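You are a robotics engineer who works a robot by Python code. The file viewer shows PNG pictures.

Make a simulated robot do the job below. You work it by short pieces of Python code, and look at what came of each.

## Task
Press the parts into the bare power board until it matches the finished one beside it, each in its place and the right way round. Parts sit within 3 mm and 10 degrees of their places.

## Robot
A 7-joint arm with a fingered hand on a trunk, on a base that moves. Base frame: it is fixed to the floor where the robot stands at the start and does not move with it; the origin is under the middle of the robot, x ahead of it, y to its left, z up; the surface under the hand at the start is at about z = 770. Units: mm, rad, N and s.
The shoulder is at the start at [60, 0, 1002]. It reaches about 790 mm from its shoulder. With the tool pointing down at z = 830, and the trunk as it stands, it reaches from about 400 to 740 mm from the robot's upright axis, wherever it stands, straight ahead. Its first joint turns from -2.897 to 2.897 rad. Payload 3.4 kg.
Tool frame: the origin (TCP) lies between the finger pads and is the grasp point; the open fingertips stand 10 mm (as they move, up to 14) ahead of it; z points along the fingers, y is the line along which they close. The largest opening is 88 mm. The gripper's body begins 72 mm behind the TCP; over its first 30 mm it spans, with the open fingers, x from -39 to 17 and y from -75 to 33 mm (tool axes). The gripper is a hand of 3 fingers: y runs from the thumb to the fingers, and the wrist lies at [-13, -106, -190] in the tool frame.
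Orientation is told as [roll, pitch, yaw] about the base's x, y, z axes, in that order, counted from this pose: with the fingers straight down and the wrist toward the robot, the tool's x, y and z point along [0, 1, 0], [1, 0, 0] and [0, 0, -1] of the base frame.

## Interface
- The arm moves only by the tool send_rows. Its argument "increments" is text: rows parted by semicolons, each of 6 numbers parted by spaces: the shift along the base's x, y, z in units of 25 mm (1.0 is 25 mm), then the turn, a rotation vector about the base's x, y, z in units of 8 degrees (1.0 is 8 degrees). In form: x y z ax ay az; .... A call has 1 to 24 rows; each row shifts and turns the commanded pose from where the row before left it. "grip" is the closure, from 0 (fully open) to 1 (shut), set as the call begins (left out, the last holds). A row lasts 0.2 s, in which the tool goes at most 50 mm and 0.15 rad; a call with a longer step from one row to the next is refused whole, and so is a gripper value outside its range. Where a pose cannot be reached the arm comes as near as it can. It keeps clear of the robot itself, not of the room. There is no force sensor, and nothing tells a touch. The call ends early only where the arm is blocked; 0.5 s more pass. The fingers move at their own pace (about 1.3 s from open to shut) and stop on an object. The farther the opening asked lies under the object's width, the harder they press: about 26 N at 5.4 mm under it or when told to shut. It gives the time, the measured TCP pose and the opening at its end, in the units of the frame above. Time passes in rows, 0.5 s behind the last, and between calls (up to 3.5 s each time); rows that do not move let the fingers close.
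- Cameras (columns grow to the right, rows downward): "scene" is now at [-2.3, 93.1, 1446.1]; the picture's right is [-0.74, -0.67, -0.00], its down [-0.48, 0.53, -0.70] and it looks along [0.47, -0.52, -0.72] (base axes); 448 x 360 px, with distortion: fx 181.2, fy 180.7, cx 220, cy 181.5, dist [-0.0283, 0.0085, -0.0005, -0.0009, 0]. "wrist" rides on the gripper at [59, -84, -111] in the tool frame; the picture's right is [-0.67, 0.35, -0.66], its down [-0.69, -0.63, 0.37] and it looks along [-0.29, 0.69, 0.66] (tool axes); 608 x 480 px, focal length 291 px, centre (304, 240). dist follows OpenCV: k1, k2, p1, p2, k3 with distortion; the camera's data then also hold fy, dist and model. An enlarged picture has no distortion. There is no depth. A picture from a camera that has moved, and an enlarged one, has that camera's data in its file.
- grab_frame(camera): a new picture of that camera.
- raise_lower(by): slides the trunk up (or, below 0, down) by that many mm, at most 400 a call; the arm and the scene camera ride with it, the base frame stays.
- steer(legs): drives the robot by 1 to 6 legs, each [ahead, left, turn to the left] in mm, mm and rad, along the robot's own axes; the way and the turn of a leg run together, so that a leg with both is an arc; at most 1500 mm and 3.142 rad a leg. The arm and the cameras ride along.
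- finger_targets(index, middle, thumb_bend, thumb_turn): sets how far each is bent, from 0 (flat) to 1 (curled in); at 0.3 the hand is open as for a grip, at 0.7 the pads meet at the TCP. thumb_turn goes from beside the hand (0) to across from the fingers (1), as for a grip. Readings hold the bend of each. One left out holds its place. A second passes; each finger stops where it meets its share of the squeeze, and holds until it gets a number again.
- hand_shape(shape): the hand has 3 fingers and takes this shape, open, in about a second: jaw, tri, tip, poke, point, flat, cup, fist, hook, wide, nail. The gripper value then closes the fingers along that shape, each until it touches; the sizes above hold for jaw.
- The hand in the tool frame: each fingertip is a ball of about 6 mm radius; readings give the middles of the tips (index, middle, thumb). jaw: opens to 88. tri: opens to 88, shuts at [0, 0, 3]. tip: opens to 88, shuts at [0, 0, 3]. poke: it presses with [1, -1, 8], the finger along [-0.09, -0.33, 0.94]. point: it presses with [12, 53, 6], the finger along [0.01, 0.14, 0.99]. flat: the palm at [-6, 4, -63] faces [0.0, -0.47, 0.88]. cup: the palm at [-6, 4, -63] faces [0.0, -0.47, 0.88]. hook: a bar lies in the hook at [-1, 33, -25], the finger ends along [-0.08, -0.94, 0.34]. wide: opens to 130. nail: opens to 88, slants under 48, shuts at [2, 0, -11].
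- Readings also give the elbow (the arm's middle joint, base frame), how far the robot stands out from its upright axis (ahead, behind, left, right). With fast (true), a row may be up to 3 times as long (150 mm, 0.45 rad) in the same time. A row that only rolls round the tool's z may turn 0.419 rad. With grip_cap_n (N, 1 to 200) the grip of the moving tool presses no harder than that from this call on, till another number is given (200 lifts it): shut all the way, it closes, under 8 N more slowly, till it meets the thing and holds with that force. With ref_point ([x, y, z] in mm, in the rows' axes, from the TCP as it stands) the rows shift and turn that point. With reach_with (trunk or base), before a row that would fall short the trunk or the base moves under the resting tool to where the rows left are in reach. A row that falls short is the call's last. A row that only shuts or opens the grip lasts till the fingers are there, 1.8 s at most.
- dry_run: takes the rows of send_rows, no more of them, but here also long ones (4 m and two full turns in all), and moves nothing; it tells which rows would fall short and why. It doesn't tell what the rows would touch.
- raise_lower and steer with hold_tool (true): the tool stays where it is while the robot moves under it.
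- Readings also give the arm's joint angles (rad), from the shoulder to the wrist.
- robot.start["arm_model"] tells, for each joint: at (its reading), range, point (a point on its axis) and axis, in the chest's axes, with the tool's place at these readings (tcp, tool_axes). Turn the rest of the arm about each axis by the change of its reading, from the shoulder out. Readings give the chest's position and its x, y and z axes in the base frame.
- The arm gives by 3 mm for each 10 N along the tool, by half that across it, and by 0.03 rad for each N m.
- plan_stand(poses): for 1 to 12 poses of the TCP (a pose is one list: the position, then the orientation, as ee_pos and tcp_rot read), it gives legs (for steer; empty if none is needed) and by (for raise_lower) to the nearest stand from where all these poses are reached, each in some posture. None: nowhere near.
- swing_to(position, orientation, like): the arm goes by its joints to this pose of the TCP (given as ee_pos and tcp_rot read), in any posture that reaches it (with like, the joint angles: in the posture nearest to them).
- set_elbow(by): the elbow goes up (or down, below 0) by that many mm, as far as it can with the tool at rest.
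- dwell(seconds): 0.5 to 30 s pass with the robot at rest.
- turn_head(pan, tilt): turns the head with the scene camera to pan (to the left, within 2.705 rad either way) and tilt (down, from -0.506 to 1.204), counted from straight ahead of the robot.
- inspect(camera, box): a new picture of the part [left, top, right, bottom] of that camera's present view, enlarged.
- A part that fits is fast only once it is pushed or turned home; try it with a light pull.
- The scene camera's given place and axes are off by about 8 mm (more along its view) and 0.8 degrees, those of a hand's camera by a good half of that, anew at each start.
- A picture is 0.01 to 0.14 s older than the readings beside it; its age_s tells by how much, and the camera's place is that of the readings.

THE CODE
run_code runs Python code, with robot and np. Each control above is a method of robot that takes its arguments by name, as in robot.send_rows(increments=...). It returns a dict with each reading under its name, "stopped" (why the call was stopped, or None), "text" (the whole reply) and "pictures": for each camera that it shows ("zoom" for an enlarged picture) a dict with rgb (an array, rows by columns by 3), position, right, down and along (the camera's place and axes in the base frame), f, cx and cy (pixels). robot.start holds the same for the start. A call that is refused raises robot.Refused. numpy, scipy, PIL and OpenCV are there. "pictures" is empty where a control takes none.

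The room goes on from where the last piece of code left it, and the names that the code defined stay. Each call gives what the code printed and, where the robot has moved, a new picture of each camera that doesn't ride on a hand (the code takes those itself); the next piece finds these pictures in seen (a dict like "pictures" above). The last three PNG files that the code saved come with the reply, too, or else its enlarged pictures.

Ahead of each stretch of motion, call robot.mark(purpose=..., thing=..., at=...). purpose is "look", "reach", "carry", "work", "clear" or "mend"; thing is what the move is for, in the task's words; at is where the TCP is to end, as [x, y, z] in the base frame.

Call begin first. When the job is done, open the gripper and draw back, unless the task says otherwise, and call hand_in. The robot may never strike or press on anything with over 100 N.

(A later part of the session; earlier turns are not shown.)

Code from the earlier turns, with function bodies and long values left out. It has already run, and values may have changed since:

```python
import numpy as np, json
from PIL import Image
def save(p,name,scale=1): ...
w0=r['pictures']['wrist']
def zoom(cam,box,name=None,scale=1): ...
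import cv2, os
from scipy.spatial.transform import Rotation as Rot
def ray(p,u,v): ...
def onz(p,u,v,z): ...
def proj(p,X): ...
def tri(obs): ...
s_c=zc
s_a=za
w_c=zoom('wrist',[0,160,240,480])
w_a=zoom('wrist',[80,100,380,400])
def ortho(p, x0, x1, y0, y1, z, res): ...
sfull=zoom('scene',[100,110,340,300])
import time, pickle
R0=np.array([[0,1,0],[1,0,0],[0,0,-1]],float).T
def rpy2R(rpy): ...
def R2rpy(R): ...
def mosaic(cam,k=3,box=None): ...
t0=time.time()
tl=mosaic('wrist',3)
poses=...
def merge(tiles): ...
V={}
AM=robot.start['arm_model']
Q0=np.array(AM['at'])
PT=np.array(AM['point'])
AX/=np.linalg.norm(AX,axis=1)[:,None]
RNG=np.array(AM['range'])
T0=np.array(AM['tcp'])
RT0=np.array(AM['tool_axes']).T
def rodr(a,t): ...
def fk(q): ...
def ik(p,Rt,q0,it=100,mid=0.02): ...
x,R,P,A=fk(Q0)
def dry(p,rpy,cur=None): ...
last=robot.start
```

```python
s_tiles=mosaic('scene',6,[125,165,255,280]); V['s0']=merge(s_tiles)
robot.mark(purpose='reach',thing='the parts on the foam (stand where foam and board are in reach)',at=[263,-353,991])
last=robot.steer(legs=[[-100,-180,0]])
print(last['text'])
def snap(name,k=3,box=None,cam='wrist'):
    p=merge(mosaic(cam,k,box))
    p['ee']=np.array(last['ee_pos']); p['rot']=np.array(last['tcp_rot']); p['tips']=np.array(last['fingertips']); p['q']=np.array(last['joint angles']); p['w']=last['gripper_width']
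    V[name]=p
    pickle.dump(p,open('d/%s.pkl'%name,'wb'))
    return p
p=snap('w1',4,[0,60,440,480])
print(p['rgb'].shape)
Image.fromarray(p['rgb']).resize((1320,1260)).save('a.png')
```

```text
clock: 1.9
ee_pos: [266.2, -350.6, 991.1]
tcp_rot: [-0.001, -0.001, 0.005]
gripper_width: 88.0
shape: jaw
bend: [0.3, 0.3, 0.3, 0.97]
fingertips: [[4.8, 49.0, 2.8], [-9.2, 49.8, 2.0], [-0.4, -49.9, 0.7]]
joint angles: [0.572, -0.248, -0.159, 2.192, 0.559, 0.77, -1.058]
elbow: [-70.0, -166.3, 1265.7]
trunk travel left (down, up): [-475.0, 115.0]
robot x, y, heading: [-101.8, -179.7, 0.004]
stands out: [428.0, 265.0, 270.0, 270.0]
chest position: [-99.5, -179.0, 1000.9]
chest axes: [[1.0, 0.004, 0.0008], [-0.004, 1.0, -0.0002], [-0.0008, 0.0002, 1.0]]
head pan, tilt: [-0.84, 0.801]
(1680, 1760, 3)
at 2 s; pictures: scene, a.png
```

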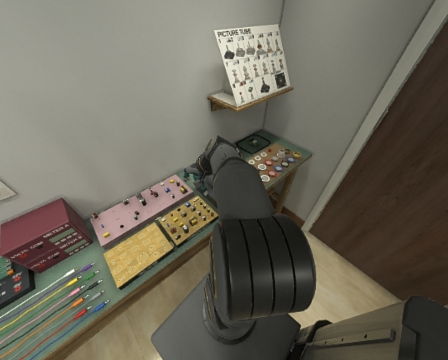

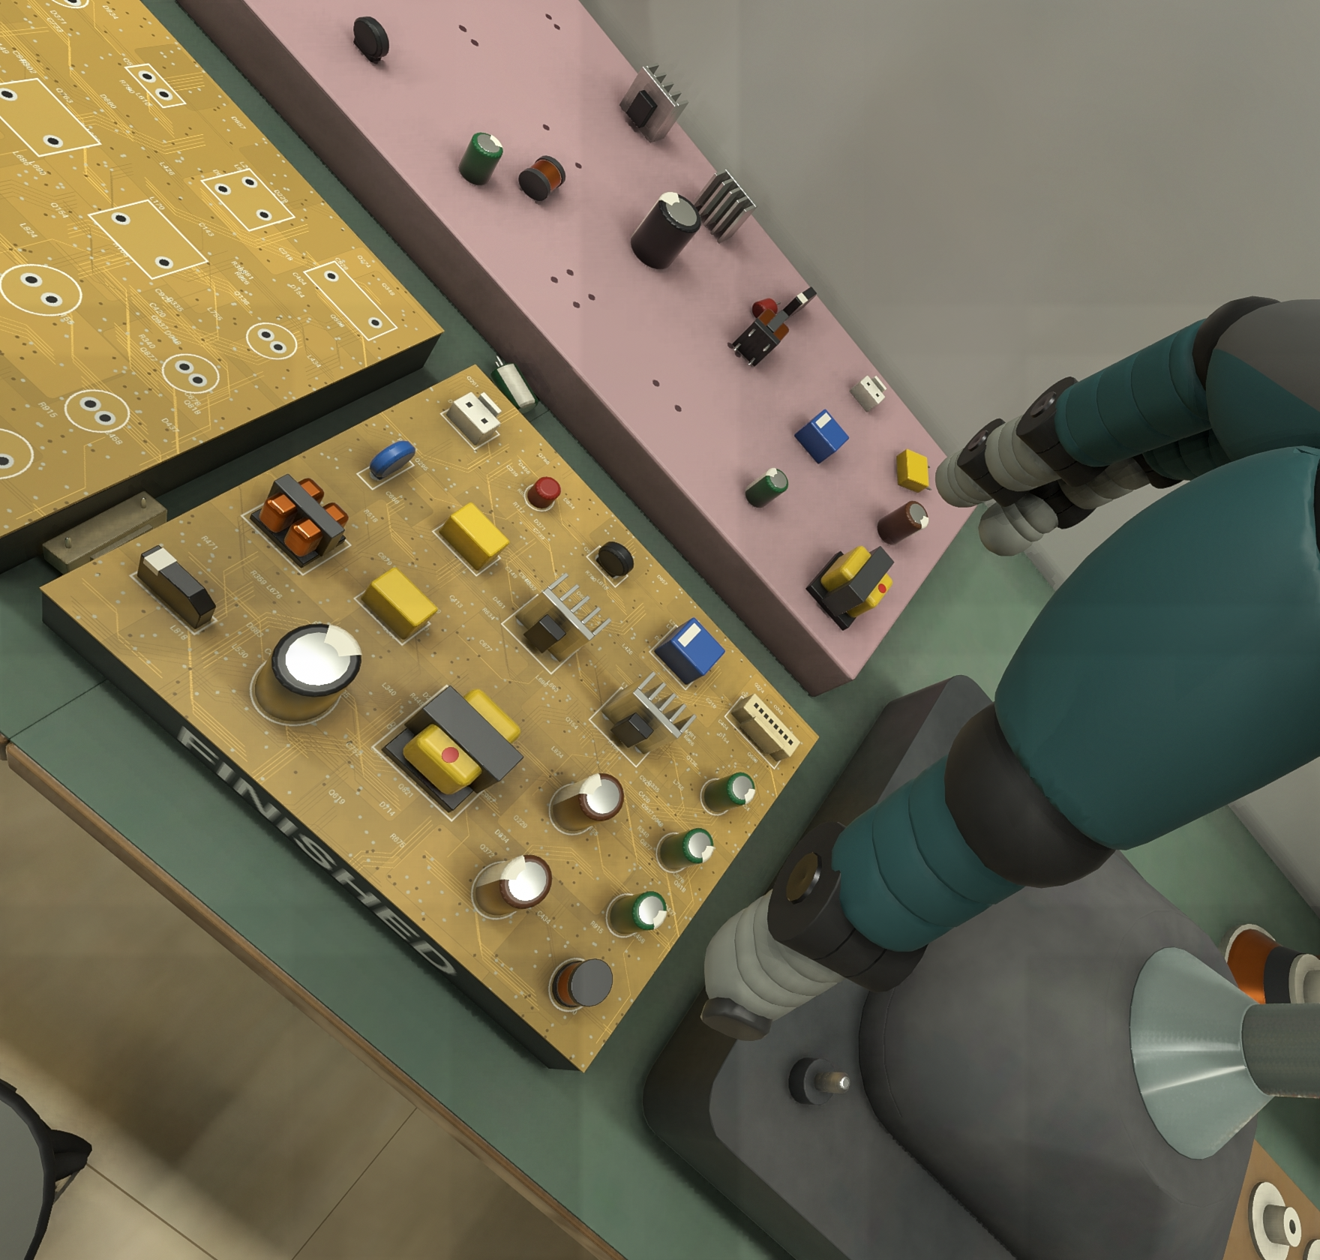

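```python
za=zoom('wrist',[0,190,101,270],'a.png',1.6)
zb=zoom('wrist',[225,140,345,280],'b.png',1.8)
zc=zoom('wrist',[120,150,221,230],'c.png',1.6)
```

```text
at 2 s; pictures: a.png, b.png, c.png
```

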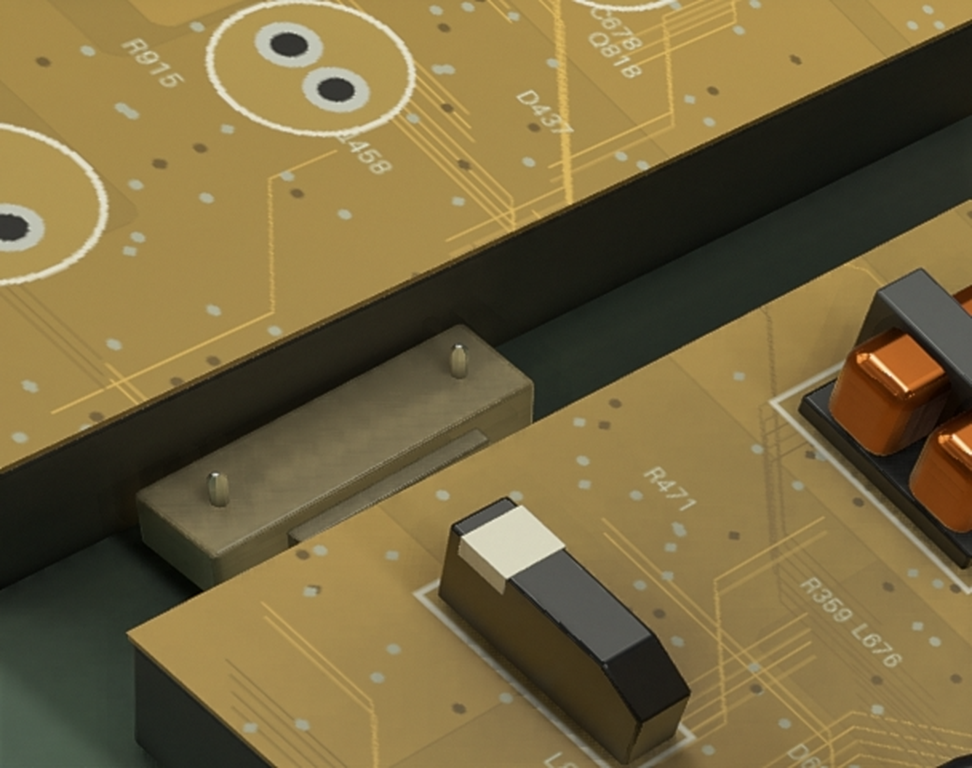

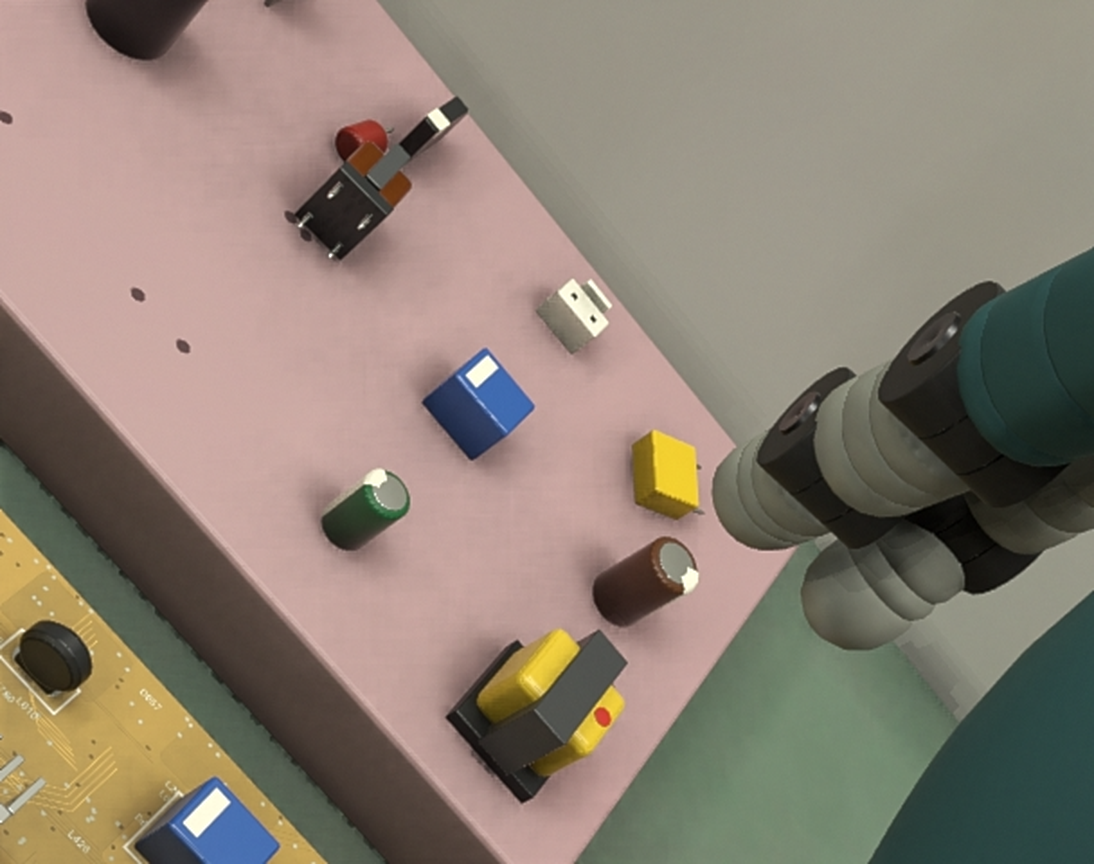

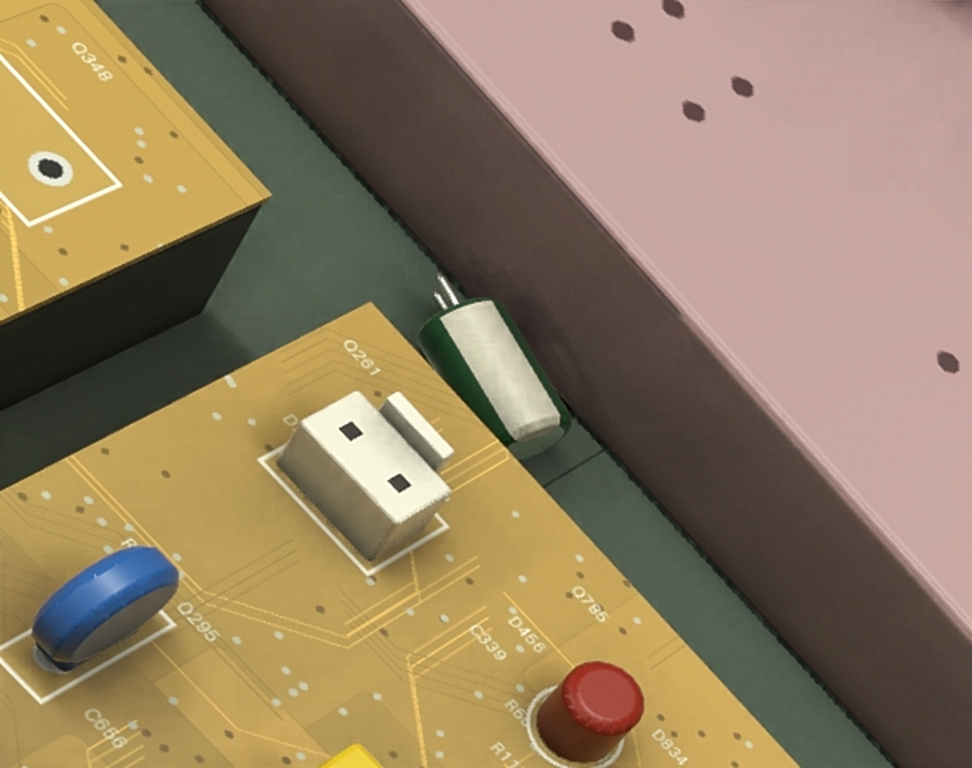

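```python
p=snap('s1',6,[85,168,228,295],cam='scene')
print(p['rgb'].shape)
save(p,'a.png',1.7)
p=snap('w1b',6,[0,60,330,430])
Image.fromarray(p['rgb'][700:1500,200:1300]).save('b.png')
Image.fromarray(p['rgb'][1250:2200,700:1750]).save('c.png')
```

```text
(752, 855, 3)
at 2 s; pictures: a.png, b.png, c.png
```

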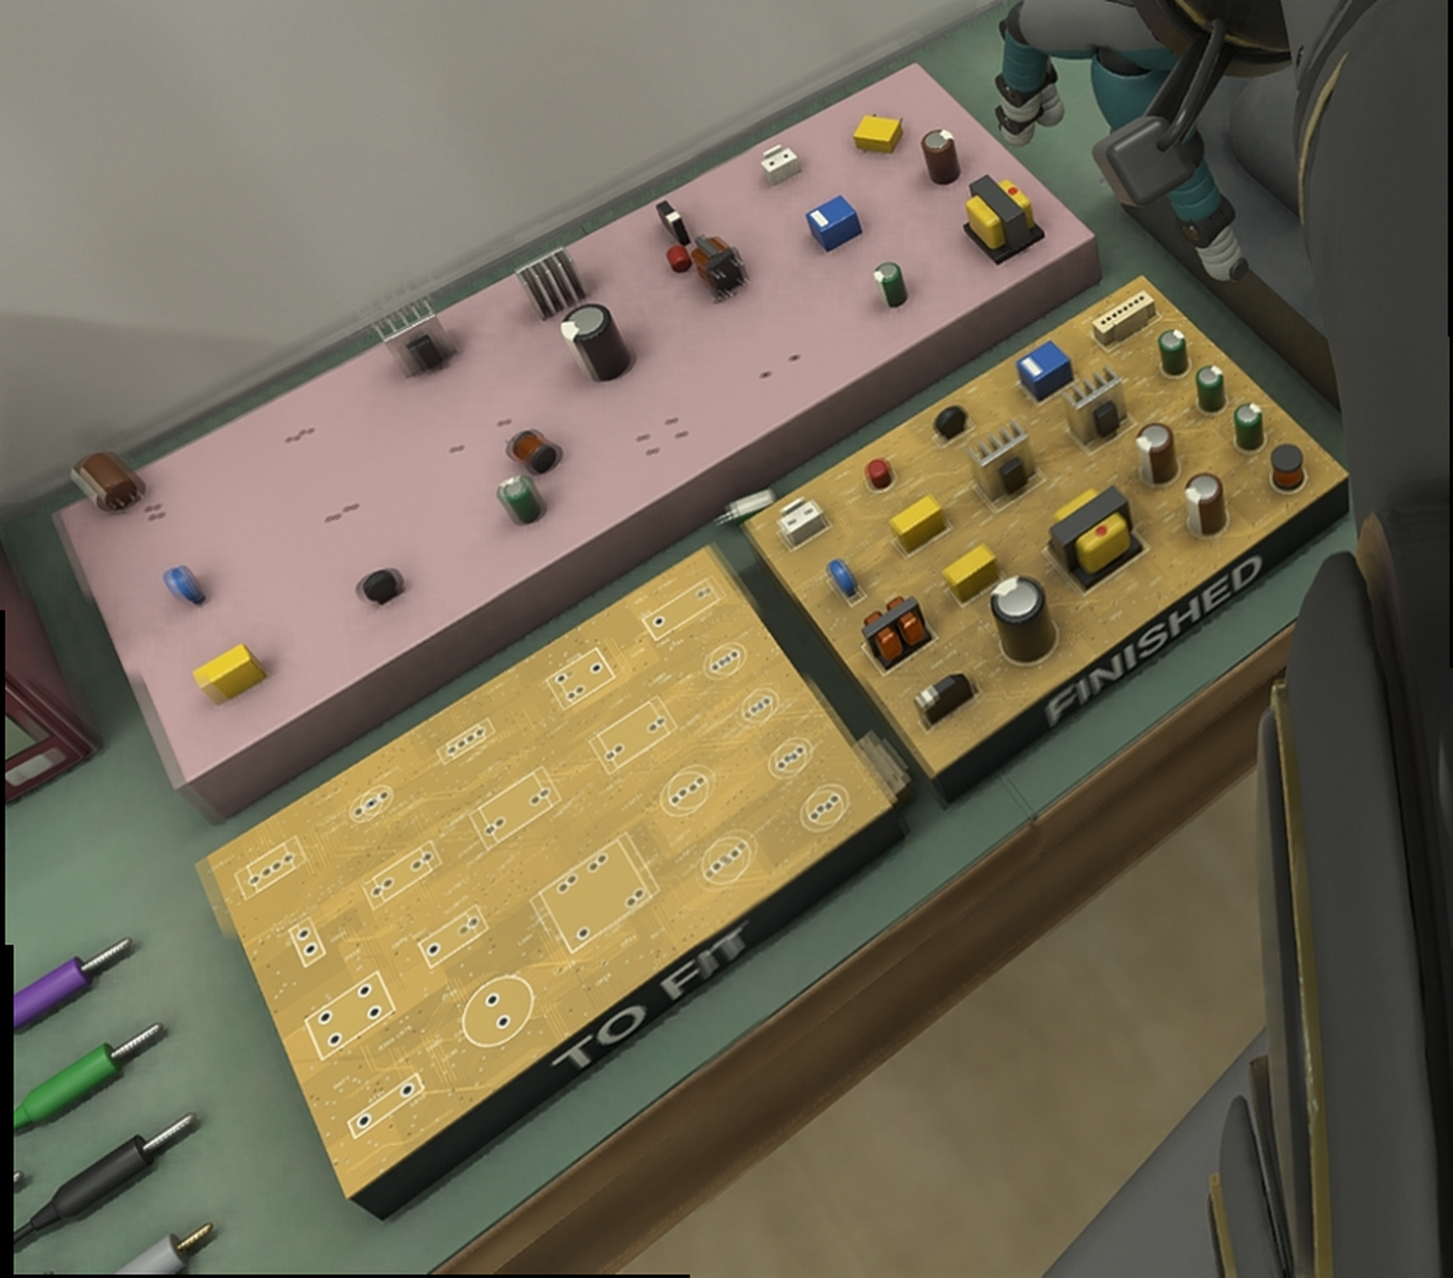

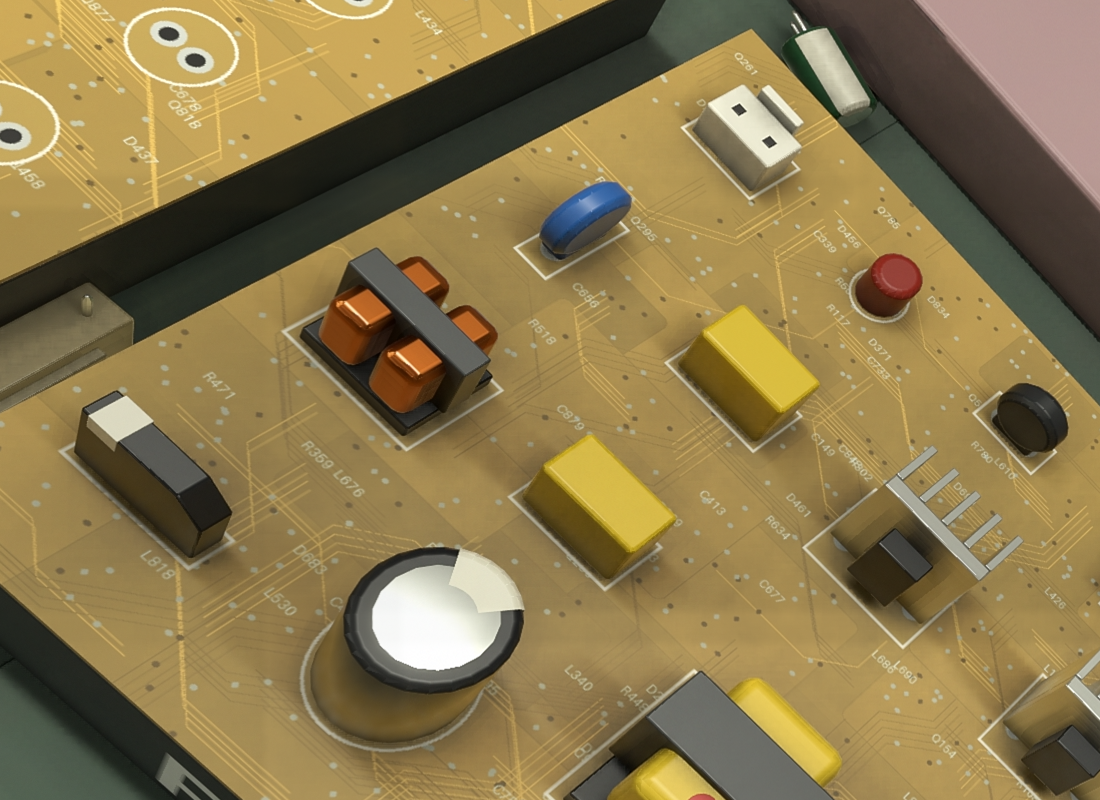

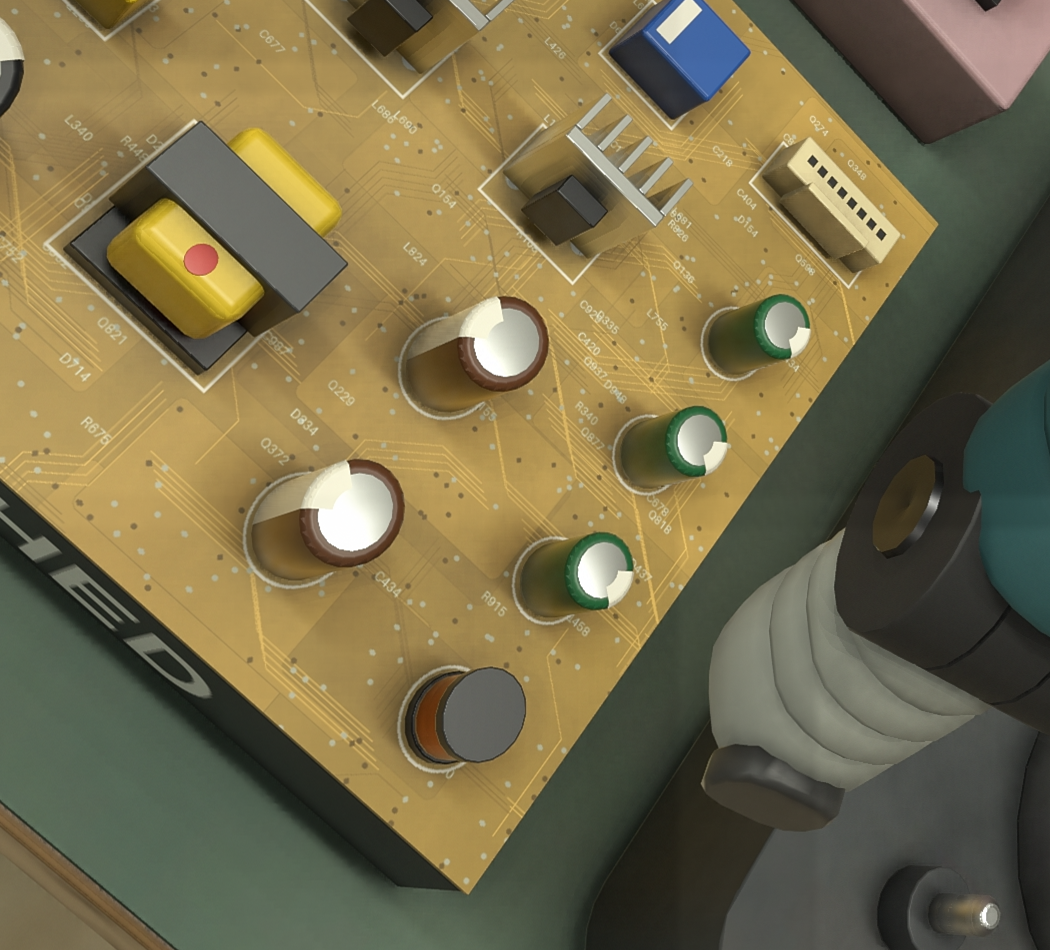

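```python
def merge(tiles):
    f=float(np.median([t['f'] for t in tiles]))
    h,w=tiles[0]['rgb'].shape[:2]
    l=min(-t['cx']/t['f'] for t in tiles); r_=max((t['rgb'].shape[1]-t['cx'])/t['f'] for t in tiles)
    tp=min(-t['cy']/t['f'] for t in tiles); b=max((t['rgb'].shape[0]-t['cy'])/t['f'] for t in tiles)
    cx=-l*f; cy=-tp*f; W=int(np.ceil((r_-l)*f-1e-6)); H=int(np.ceil((b-tp)*f-1e-6))
    acc=np.zeros((H,W,3),np.float32); wt=np.zeros((H,W),np.float32)
    for t in tiles:
        h,w=t['rgb'].shape[:2]
        wx=np.minimum(np.arange(w)+1,w-np.arange(w)).clip(0,12); wy=np.minimum(np.arange(h)+1,h-np.arange(h)).clip(0,12)
        ww=(np.outer(wy,wx).astype(np.float32))**2
        s=f/t['f']
        M=np.array([[s,0,cx-0.5+s*(0.5-t['cx'])],[0,s,cy-0.5+s*(0.5-t['cy'])]],np.float32)
        a=cv2.warpAffine(np.asarray(t['rgb']).astype(np.float32),M,(W,H),flags=cv2.INTER_CUBIC,borderMode=cv2.BORDER_REPLICATE)
        b_=cv2.warpAffine(ww,M,(W,H),flags=cv2.INTER_LINEAR)
        acc+=a*b_[...,None]; wt+=b_
    p={k:np.array(tiles[0][k],float) for k in('position','right','down','along')}
    p.update(rgb=(acc/np.maximum(wt,1e-6)[...,None]).clip(0,255).astype(np.uint8),f=f,cx=cx,cy=cy)
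    return p
V['s0']=merge(s_tiles)
p=snap('s1',6,[85,168,228,295],cam='scene')
def ortho(p,x0,x1,y0,y1,z,res,yaw=0,org=(0,0)):
    xs=np.arange(x1,x0,-res); ys=np.arange(y1,y0,-res)
    Y,X=np.meshgrid(ys,xs)
    c,s=np.cos(yaw),np.sin(yaw)
    P=np.stack([org[0]+c*X-s*Y,org[1]+s*X+c*Y,np.full_like(X,z,dtype=float)],-1)
    uv=(proj(p,P)-0.5).astype(np.float32)
    return cv2.remap(np.asarray(p['rgb']),uv[...,0],uv[...,1],cv2.INTER_CUBIC)
def gray(im):
    g=cv2.cvtColor(im,cv2.COLOR_RGB2GRAY).astype(np.float32); return g
def sift_match(pa,pb,z,box,res=0.25,maxd=60):
    A=ortho(pa,*box,z,res);B=ortho(pb,*box,z,res)
    s=cv2.SIFT_create(contrastThreshold=0.015)
    ka,da=s.detectAndCompute(cv2.cvtColor(A,cv2.COLOR_RGB2GRAY),None);kb,db=s.detectAndCompute(cv2.cvtColor(B,cv2.COLOR_RGB2GRAY),None)
    m=cv2.BFMatcher().knnMatch(da,db,k=2)
    g=[a for a,b in m if a.distance<0.8*b.distance]
    a=np.array([ka[x.queryIdx].pt for x in g]);b=np.array([kb[x.trainIdx].pt for x in g])
    H,inl=cv2.findHomography(a,b,cv2.RANSAC,1.5); inl=inl.ravel()>0
    def w(a): return np.c_[box[1]-a[:,1]*res,box[3]-a[:,0]*res,np.full(len(a),z)]
    return proj(pa,w(a[inl])),proj(pb,w(b[inl])),A,B
ua,ub,A,B=sift_match(V['w0'],V['w1b'],800,(240,440,-215,10))
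print(len(ua))
XX=np.array([tri([(V['w0'],*a),(V['w1b'],*b)])[0] for a,b in zip(ua,ub)])
rs=[tri([(V['w0'],*a),(V['w1b'],*b)])[1][0] for a,b in zip(ua,ub)]
co=np.linalg.lstsq(np.c_[XX[:,:2]-XX[:,:2].mean(0),np.ones(len(XX))],XX[:,2],rcond=None)[0]
print(XX.mean(0),co*[1000,1000,1],np.mean(rs))
Image.fromarray(np.hstack([A,B])).save('a.png')
save(V['s1'],'b.png',1.6)
```

```text
540
[ 367.01 -139.34  774.43] [ -2.99  -8.6  774.43] 0.3076481481481481
at 2 s; pictures: a.png, b.png
```

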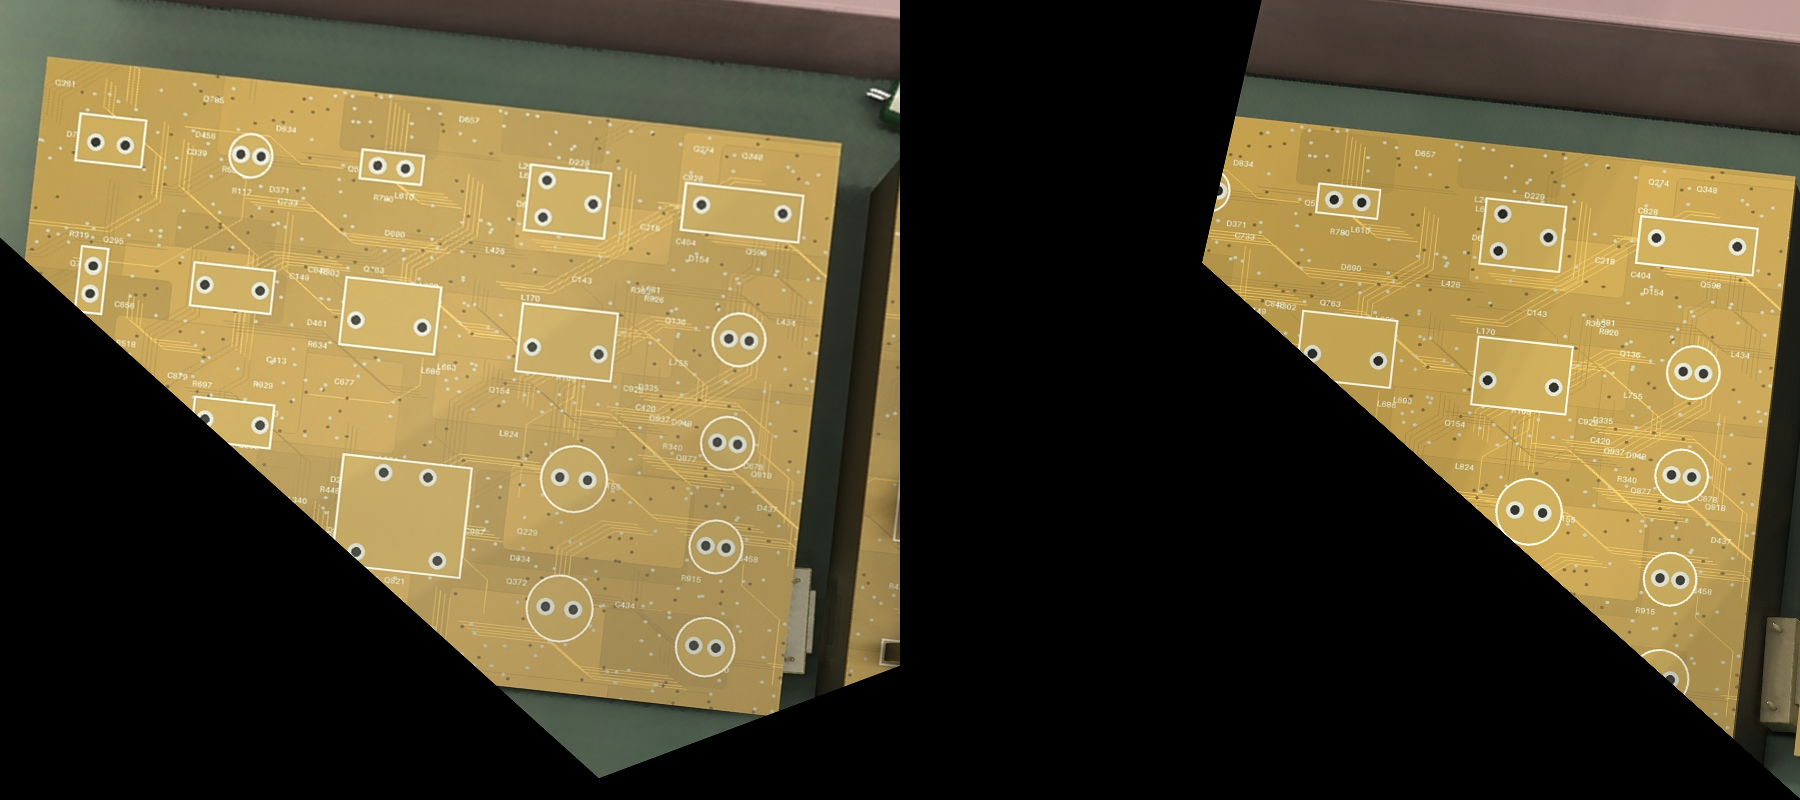

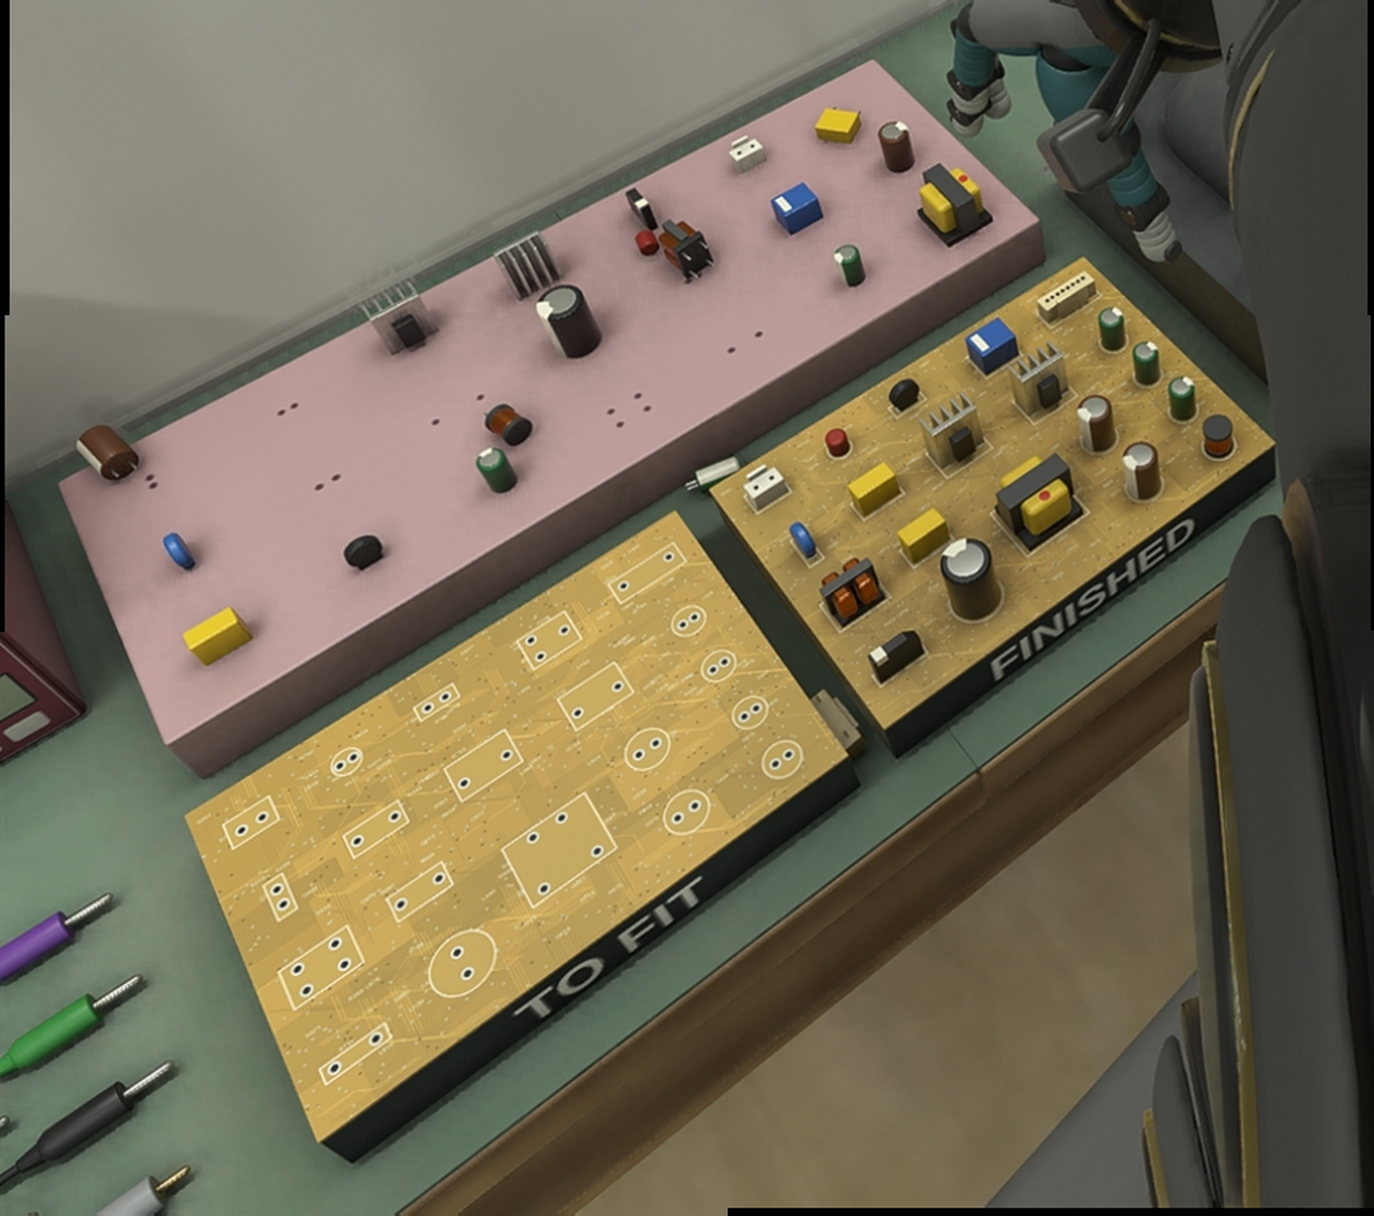

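```python
from scipy.optimize import least_squares
def camR(p): 
    R=np.array([p['right'],p['down'],p['along']],float).T
    U,_,Vt=np.linalg.svd(R); return U@Vt
def withpose(p,R,t):
    q=dict(p); q.update(position=np.array(t,float),right=R[:,0].copy(),down=R[:,1].copy(),along=R[:,2].copy()); return q
def backp(p,uv,z=0.0):
    uv=np.atleast_2d(np.asarray(uv,float))
    d=np.array(p['along'])[None]+((uv[:,:1]-p['cx'])/p['f'])*np.array(p['right'])[None]+((uv[:,1:]-p['cy'])/p['f'])*np.array(p['down'])[None]
    o=np.array(p['position']); return o+d*((z-o[2])/d[:,2:3])
def Rz(a): return rodr([0,0,1],a)
# first guess of the board frame in the base frame
BO=np.array([353.,-110.,774.4]); BY=-0.108
def toB(p,BO,BY): return withpose(p,Rz(BY).T@camR(p),Rz(BY).T@(np.array(p['position'])-BO))
C={n:toB(V[n],BO,BY) for n in('w0','w1b','s0','s1')}
SIFT=cv2.SIFT_create(contrastThreshold=0.012)
def feats(p,off,res,box=(-95,95,-125,125)):
    A=ortho(p,*box,0,res,org=off)
    k,d=SIFT.detectAndCompute(cv2.cvtColor(A,cv2.COLOR_RGB2GRAY),None)
    a=np.array([x.pt for x in k]); W=np.c_[box[1]-a[:,1]*res+off[0],box[3]-a[:,0]*res+off[1],np.zeros(len(a))]
    return a*res,d,proj(p,W),A
def match(fa,fb,thr=0.4):
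    m=cv2.BFMatcher().knnMatch(fa[1],fb[1],k=2)
    g=[a for a,b in m if a.distance<0.8*b.distance]
    ia=np.array([x.queryIdx for x in g]);ib=np.array([x.trainIdx for x in g])
    H,inl=cv2.findHomography(fa[0][ia],fb[0][ib],cv2.RANSAC,thr); inl=inl.ravel()>0
    return fa[2][ia[inl]],fb[2][ib[inl]]
FO=np.array([0.,-232.,0.])
for itn in range(2):
    F={}
    for n in C:
        for b in (0,1):
            if n=='s0' and b==1: continue
            F[n,b]=feats(C[n],FO[:2]*b,0.25)
    keys=list(F); M=[]
    for i in range(len(keys)):
        for j in range(i+1,len(keys)):
            try: ua,ub=match(F[keys[i]],F[keys[j]],0.35 if keys[i][0][0]==keys[j][0][0]=='w' else 0.7)
            except Exception as e: continue
            if len(ua)>25: M.append((keys[i],keys[j],ua,ub))
    print([(m[0],m[1],len(m[2])) for m in M])
    names=list(C)
    base=np.linalg.norm(V['w0']['position']-V['w1b']['position'])
    def unpack(x):
        return {n:withpose(C[n],Rot.from_rotvec(x[6*i:6*i+3]).as_matrix()@camR(C[n]),C[n]['position']+x[6*i+3:6*i+6]) for i,n in enumerate(names)},FO+x[-3:]
    def res(x):
        cs,fo=unpack(x); r=[]
        def pl(k,u):
            P=backp(cs[k[0]],u)
            if k[1]: P=(P-[fo[0],fo[1],0])@Rz(fo[2])
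            return P[:,:2]
        for ka,kb,ua,ub in M:
            s=0.08 if ka[0][0]==kb[0][0]=='w' else 0.25
            r.append(((pl(ka,ua)-pl(kb,ub))/s).ravel())
        r.append([(np.linalg.norm(cs['w0']['position']-cs['w1b']['position'])-base)/0.0005,x[3]*10,x[4]*10,x[2]*1000])
        return np.concatenate(r)
    s=least_squares(res,np.zeros(6*len(names)+3),x_scale='jac')
    s=least_squares(res,s.x,loss='soft_l1',x_scale='jac')
    C,FO=unpack(s.x); print(FO,FO[2],np.std(s.fun))
for n in C: print(n,C[n]['position'],np.degrees(Rot.from_matrix(camR(C[n])@camR(toB(V[n],BO,BY)).T).as_rotvec()),C[n]['position']-toB(V[n],BO,BY)['position'])
Image.fromarray(np.hstack([ortho(C['w0'],-95,95,-125,125,0,0.25),ortho(C['w1b'],-95,95,-125,125,0,0.25,org=FO[:2])])).save('a.png')
```

```text
[(('w0', 0), ('w0', 1), 331), (('w0', 0), ('w1b', 0), 724), (('w0', 0), ('w1b', 1), 426), (('w0', 0), ('s0', 0), 190), (('w0', 0), ('s1', 0), 222), (('w0', 0), ('s1', 1), 27), (('w0', 1), ('w1b', 0), 80), (('w0', 1), ('w1b', 1), 191), (('w0', 1), ('s0', 0), 29), (('w0', 1), ('s1', 0), 36), (('w0', 1), ('s1', 1), 41), (('w1b', 0), ('w1b', 1), 273), (('w1b', 0), ('s0', 0), 106), (('w1b', 0), ('s1', 0), 138), (('w1b', 1), ('s0', 0), 33), (('w1b', 1), ('s1', 0), 48), (('w1b', 1), ('s1', 1), 53), (('s0', 0), ('s1', 0), 1377), (('s0', 0), ('s1', 1), 168), (('s1', 0), ('s1', 1), 160)]
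[  0.45 -16.03  -0.22] -0.2154869386928134 4234.001434139285
Traceback (most recent call last):
  File "code13", line 35, in <module>
    F[n,b]=feats(C[n],FO[:2]*b,0.25)
           ~~~~~^^^^^^^^^^^^^^^^^^^^
  File "code13", line 21, in feats
    a=np.array([x.pt for x in k]); W=np.c_[box[1]-a[:,1]*res+off[0],box[3]-a[:,0]*res+off[1],np.zeros(len(a))]
                                                  ~^^^^^
IndexError: too many indices for array: array is 1-dimensional, but 2 were indexed
at 2 s; pictures: none, as the robot has not moved
```

```python
C={n:toB(V[n],BO,BY) for n in('w0','w1b','s0','s1')}
FO=np.array([0.,-232.,0.])
for itn in range(2):
    F={}
    for n in C:
        for b in (0,1):
            if n=='s0' and b==1: continue
            F[n,b]=feats(C[n],FO[:2]*b,0.25)
    keys=list(F); M=[]
    for i in range(len(keys)):
        for j in range(i+1,len(keys)):
            try: ua,ub=match(F[keys[i]],F[keys[j]],0.35 if keys[i][0][0]==keys[j][0][0]=='w' else 0.7)
            except Exception as e: continue
            if len(ua)>60:
                sel=np.random.permutation(len(ua))[:400]; M.append((keys[i],keys[j],ua[sel],ub[sel]))
    names=list(C)
    def res(x):
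        cs,fo=unpack(x); r=[]
        def pl(k,u):
            P=backp(cs[k[0]],u)
            if k[1]: P=(P-[fo[0],fo[1],0])@Rz(fo[2])
            return P
        def pr(k,P):
            if k[1]: P=P@Rz(fo[2]).T+[fo[0],fo[1],0]
            return proj(cs[k[0]],P)
        for ka,kb,ua,ub in M:
            r.append(((pr(kb,pl(ka,ua))-ub)/0.4).ravel()); r.append(((pr(ka,pl(kb,ub))-ua)/0.4).ravel())
        r.append([(np.linalg.norm(cs['w0']['position']-cs['w1b']['position'])-base)/0.05,x[3]*10,x[4]*10,x[2]*1000])
        return np.concatenate(r)
    s=least_squares(res,np.zeros(6*len(names)+3),x_scale='jac',max_nfev=30)
    s=least_squares(res,s.x,loss='soft_l1',x_scale='jac',max_nfev=30)
    C,FO=unpack(s.x); print(FO,FO[2],np.std(s.fun),np.median(np.abs(s.fun)))
    print([(m[0],m[1],len(m[2])) for m in M])
for n in C: print(n,C[n]['position'],np.degrees(Rot.from_matrix(camR(C[n])@camR(toB(V[n],BO,BY)).T).as_rotvec()),C[n]['position']-toB(V[n],BO,BY)['position'])
Image.fromarray(np.hstack([ortho(C['w0'],-95,95,-125,125,0,0.25),ortho(C['w1b'],-95,95,-125,125,0,0.25,org=FO[:2])])).save('a.png')
```

```text
[  20.26 -159.85    0.01] 0.005752936780365664 409.1172680587667 8.898473188456535
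[(('w0', 0), ('w0', 1), 331), (('w0', 0), ('w1b', 0), 400), (('w0', 0), ('w1b', 1), 400), (('w0', 0), ('s0', 0), 190), (('w0', 0), ('s1', 0), 222), (('w0', 1), ('w1b', 0), 80), (('w0', 1), ('w1b', 1), 191), (('w1b', 0), ('w1b', 1), 273), (('w1b', 0), ('s0', 0), 106), (('w1b', 0), ('s1', 0), 138), (('s0', 0), ('s1', 0), 400), (('s0', 0), ('s1', 1), 168), (('s1', 0), ('s1', 1), 160)]
[-0.   -0.01  0.  ] 4.321403154086169e-05 1.0983675504393862 0.20919402737916926
[(('w0', 0), ('w0', 1), 400), (('w0', 0), ('w1b', 0), 117), (('w0', 0), ('s0', 0), 137), (('w0', 0), ('s1', 0), 141), (('w1b', 0), ('w1b', 1), 199), (('w1b', 0), ('s0', 0), 87), (('w1b', 0), ('s1', 0), 77), (('s0', 0), ('s1', 0), 400), (('s0', 0), ('s1', 1), 128), (('s1', 0), ('s1', 1), 400)]
w0 [-90.05 -23.65 324.16] [0.27 0.58 6.24] [-17.91 -13.61  -2.94]
w1b [-149.06 -220.2   321.35] [0.57 0.18 6.38] [  2.86 -21.06  -5.45]
s0 [-393.74  113.6   677.43] [ 0.2  -0.38  6.93] [-18.62 -50.02   5.73]
s1 [-451.24  -75.12  678.65] [-0.27 -0.32  6.67] [  3.8  -49.02   6.95]
at 2 s; pictures: a.png
```

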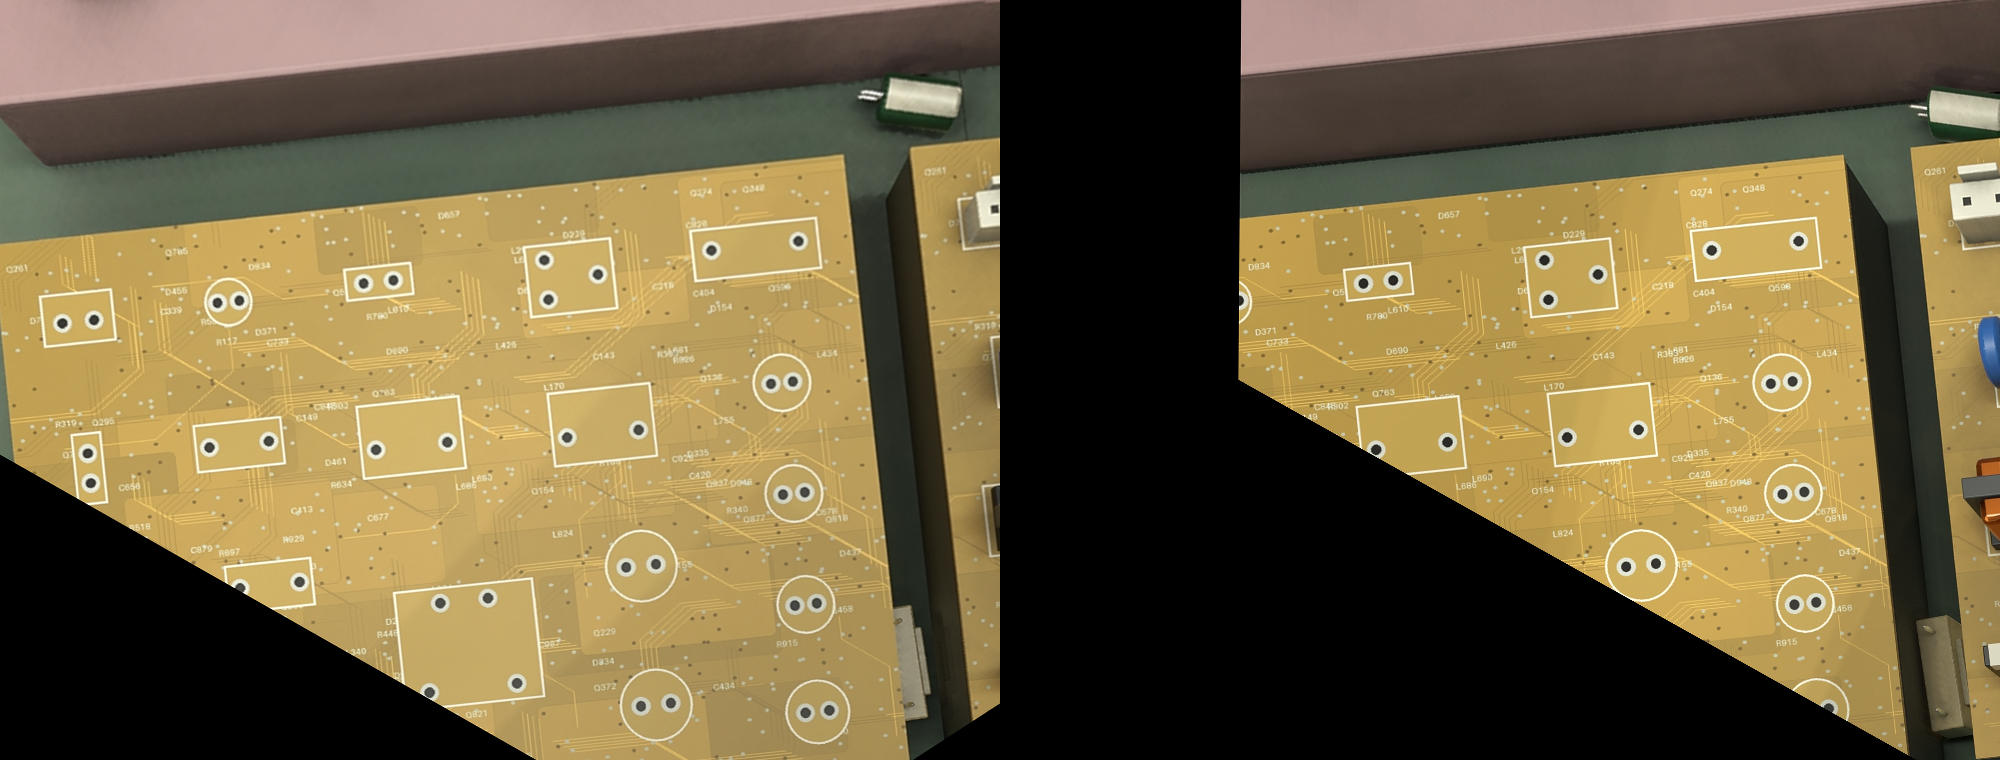

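```python
C={n:toB(V[n],BO,BY) for n in('w0','w1b','s0','s1')}
# rough alignment of each view from two board corners is replaced by masks in the texture frame
def feats(p,off,res,box=(-95,95,-125,125),inner=None):
    A=ortho(p,*box,0,res,org=off)
    hsv=cv2.cvtColor(A,cv2.COLOR_RGB2HSV)
    m=((hsv[...,0]>15)&(hsv[...,0]<28)&(hsv[...,1]>80)&(hsv[...,2]>110)).astype(np.uint8)
    m=cv2.morphologyEx(m,cv2.MORPH_CLOSE,np.ones((9,9),np.uint8))
    n,lab,st,_=cv2.connectedComponentsWithStats(m); big=1+np.argmax(st[1:,4]); m=(lab==big).astype(np.uint8)
    m=cv2.erode(m,np.ones((5,5),np.uint8))
    k,d=SIFT.detectAndCompute(cv2.cvtColor(A,cv2.COLOR_RGB2GRAY),m)
    a=np.array([x.pt for x in k]); W=np.c_[box[1]-a[:,1]*res+off[0],box[3]-a[:,0]*res+off[1],np.zeros(len(a))]
    return a*res,d,proj(p,W),A
FO=np.array([0.,-232.,0.])
for itn in range(2):
    F={}
    for n in C:
        for b in (0,1):
            if n=='s0' and b==1: continue
            F[n,b]=feats(C[n],FO[:2]*b,0.25,box=(-115,115,-135,135))
    keys=list(F); M=[]
    for i in range(len(keys)):
        for j in range(i+1,len(keys)):
            try: ua,ub=match(F[keys[i]],F[keys[j]],0.35 if keys[i][0][0]==keys[j][0][0]=='w' else 0.7)
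            except Exception as e: continue
            if len(ua)>50:
                sel=np.random.permutation(len(ua))[:400]; M.append((keys[i],keys[j],ua[sel],ub[sel]))
    names=list(C)
    def res(x,rob=False):
        cs,fo=unpack(x); r=[]
        def pl(k,u):
            P=backp(cs[k[0]],u)
            if k[1]: P=(P-[fo[0],fo[1],0])@Rz(fo[2])
            return P
        def pr(k,P):
            if k[1]: P=P@Rz(fo[2]).T+[fo[0],fo[1],0]
            return proj(cs[k[0]],P)
        for ka,kb,ua,ub in M:
            r.append(((pr(kb,pl(ka,ua))-ub)/0.4).ravel()); r.append(((pr(ka,pl(kb,ub))-ua)/0.4).ravel())
        r=np.concatenate(r)
        if rob: r=r/(1+r*r)**0.25
        return np.r_[r,(np.linalg.norm(cs['w0']['position']-cs['w1b']['position'])-base)/0.005,x[3]*100,x[4]*100,x[2]*1e5]
    s=least_squares(res,np.zeros(6*len(names)+3),x_scale='jac',max_nfev=30)
    s=least_squares(res,s.x,args=(True,),x_scale='jac',max_nfev=30)
    C,FO=unpack(s.x); print(FO,FO[2],np.std(s.fun),np.median(np.abs(s.fun)))
    print([(m[0],m[1],len(m[2])) for m in M])
for n in C: print(n,C[n]['position'],np.degrees(Rot.from_matrix(camR(C[n])@camR(toB(V[n],BO,BY)).T).as_rotvec()),C[n]['position']-toB(V[n],BO,BY)['position'])
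Image.fromarray(np.hstack([ortho(C['w0'],-95,95,-125,125,0,0.25),ortho(C['w1b'],-95,95,-125,125,0,0.25,org=FO[:2])])).save('a.png')
```

```text
[  -0.65 -233.57   -0.  ] -0.0003227072553428161 0.6445621826185416 0.3489428168432299
[(('w0', 0), ('w0', 1), 174), (('w0', 0), ('w1b', 0), 400), (('w0', 0), ('w1b', 1), 400), (('w0', 0), ('s0', 0), 159), (('w0', 0), ('s1', 0), 205), (('w0', 1), ('w1b', 0), 84), (('w0', 1), ('w1b', 1), 201), (('w1b', 0), ('w1b', 1), 272), (('w1b', 0), ('s0', 0), 105), (('w1b', 0), ('s1', 0), 126), (('w1b', 1), ('s0', 0), 52), (('w1b', 1), ('s1', 0), 65), (('w1b', 1), ('s1', 1), 61), (('s0', 0), ('s1', 0), 400), (('s0', 0), ('s1', 1), 180), (('s1', 0), ('s1', 1), 156)]
[  -0.65 -233.51   -0.  ] -0.0003975395135165919 3.0138154142375564 0.35073502666988804
[(('w0', 0), ('w0', 1), 188), (('w0', 0), ('w1b', 0), 400), (('w0', 0), ('w1b', 1), 400), (('w0', 0), ('s0', 0), 155), (('w0', 0), ('s1', 0), 223), (('w0', 0), ('s1', 1), 94), (('w0', 1), ('w1b', 0), 74), (('w0', 1), ('w1b', 1), 184), (('w1b', 0), ('w1b', 1), 284), (('w1b', 0), ('s0', 0), 116), (('w1b', 0), ('s1', 0), 125), (('w1b', 1), ('s1', 0), 66), (('w1b', 1), ('s1', 1), 69), (('s0', 0), ('s1', 0), 400), (('s0', 0), ('s1', 1), 206), (('s1', 0), ('s1', 1), 174)]
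w0 [-72.14 -10.03 326.17] [ 0.26 -0.22 -0.  ] [ 0.   -0.   -0.93]
w1b [-150.85 -199.58  326.08] [ 0.28 -0.06 -0.02] [ 1.07 -0.45 -0.72]
s0 [-366.27  164.42  679.22] [-0.05 -1.12  0.59] [8.85 0.8  7.52]
s1 [-445.5   -25.86  679.08] [-0.09 -1.1   0.57] [9.54 0.24 7.38]
at 2 s; pictures: a.png
```

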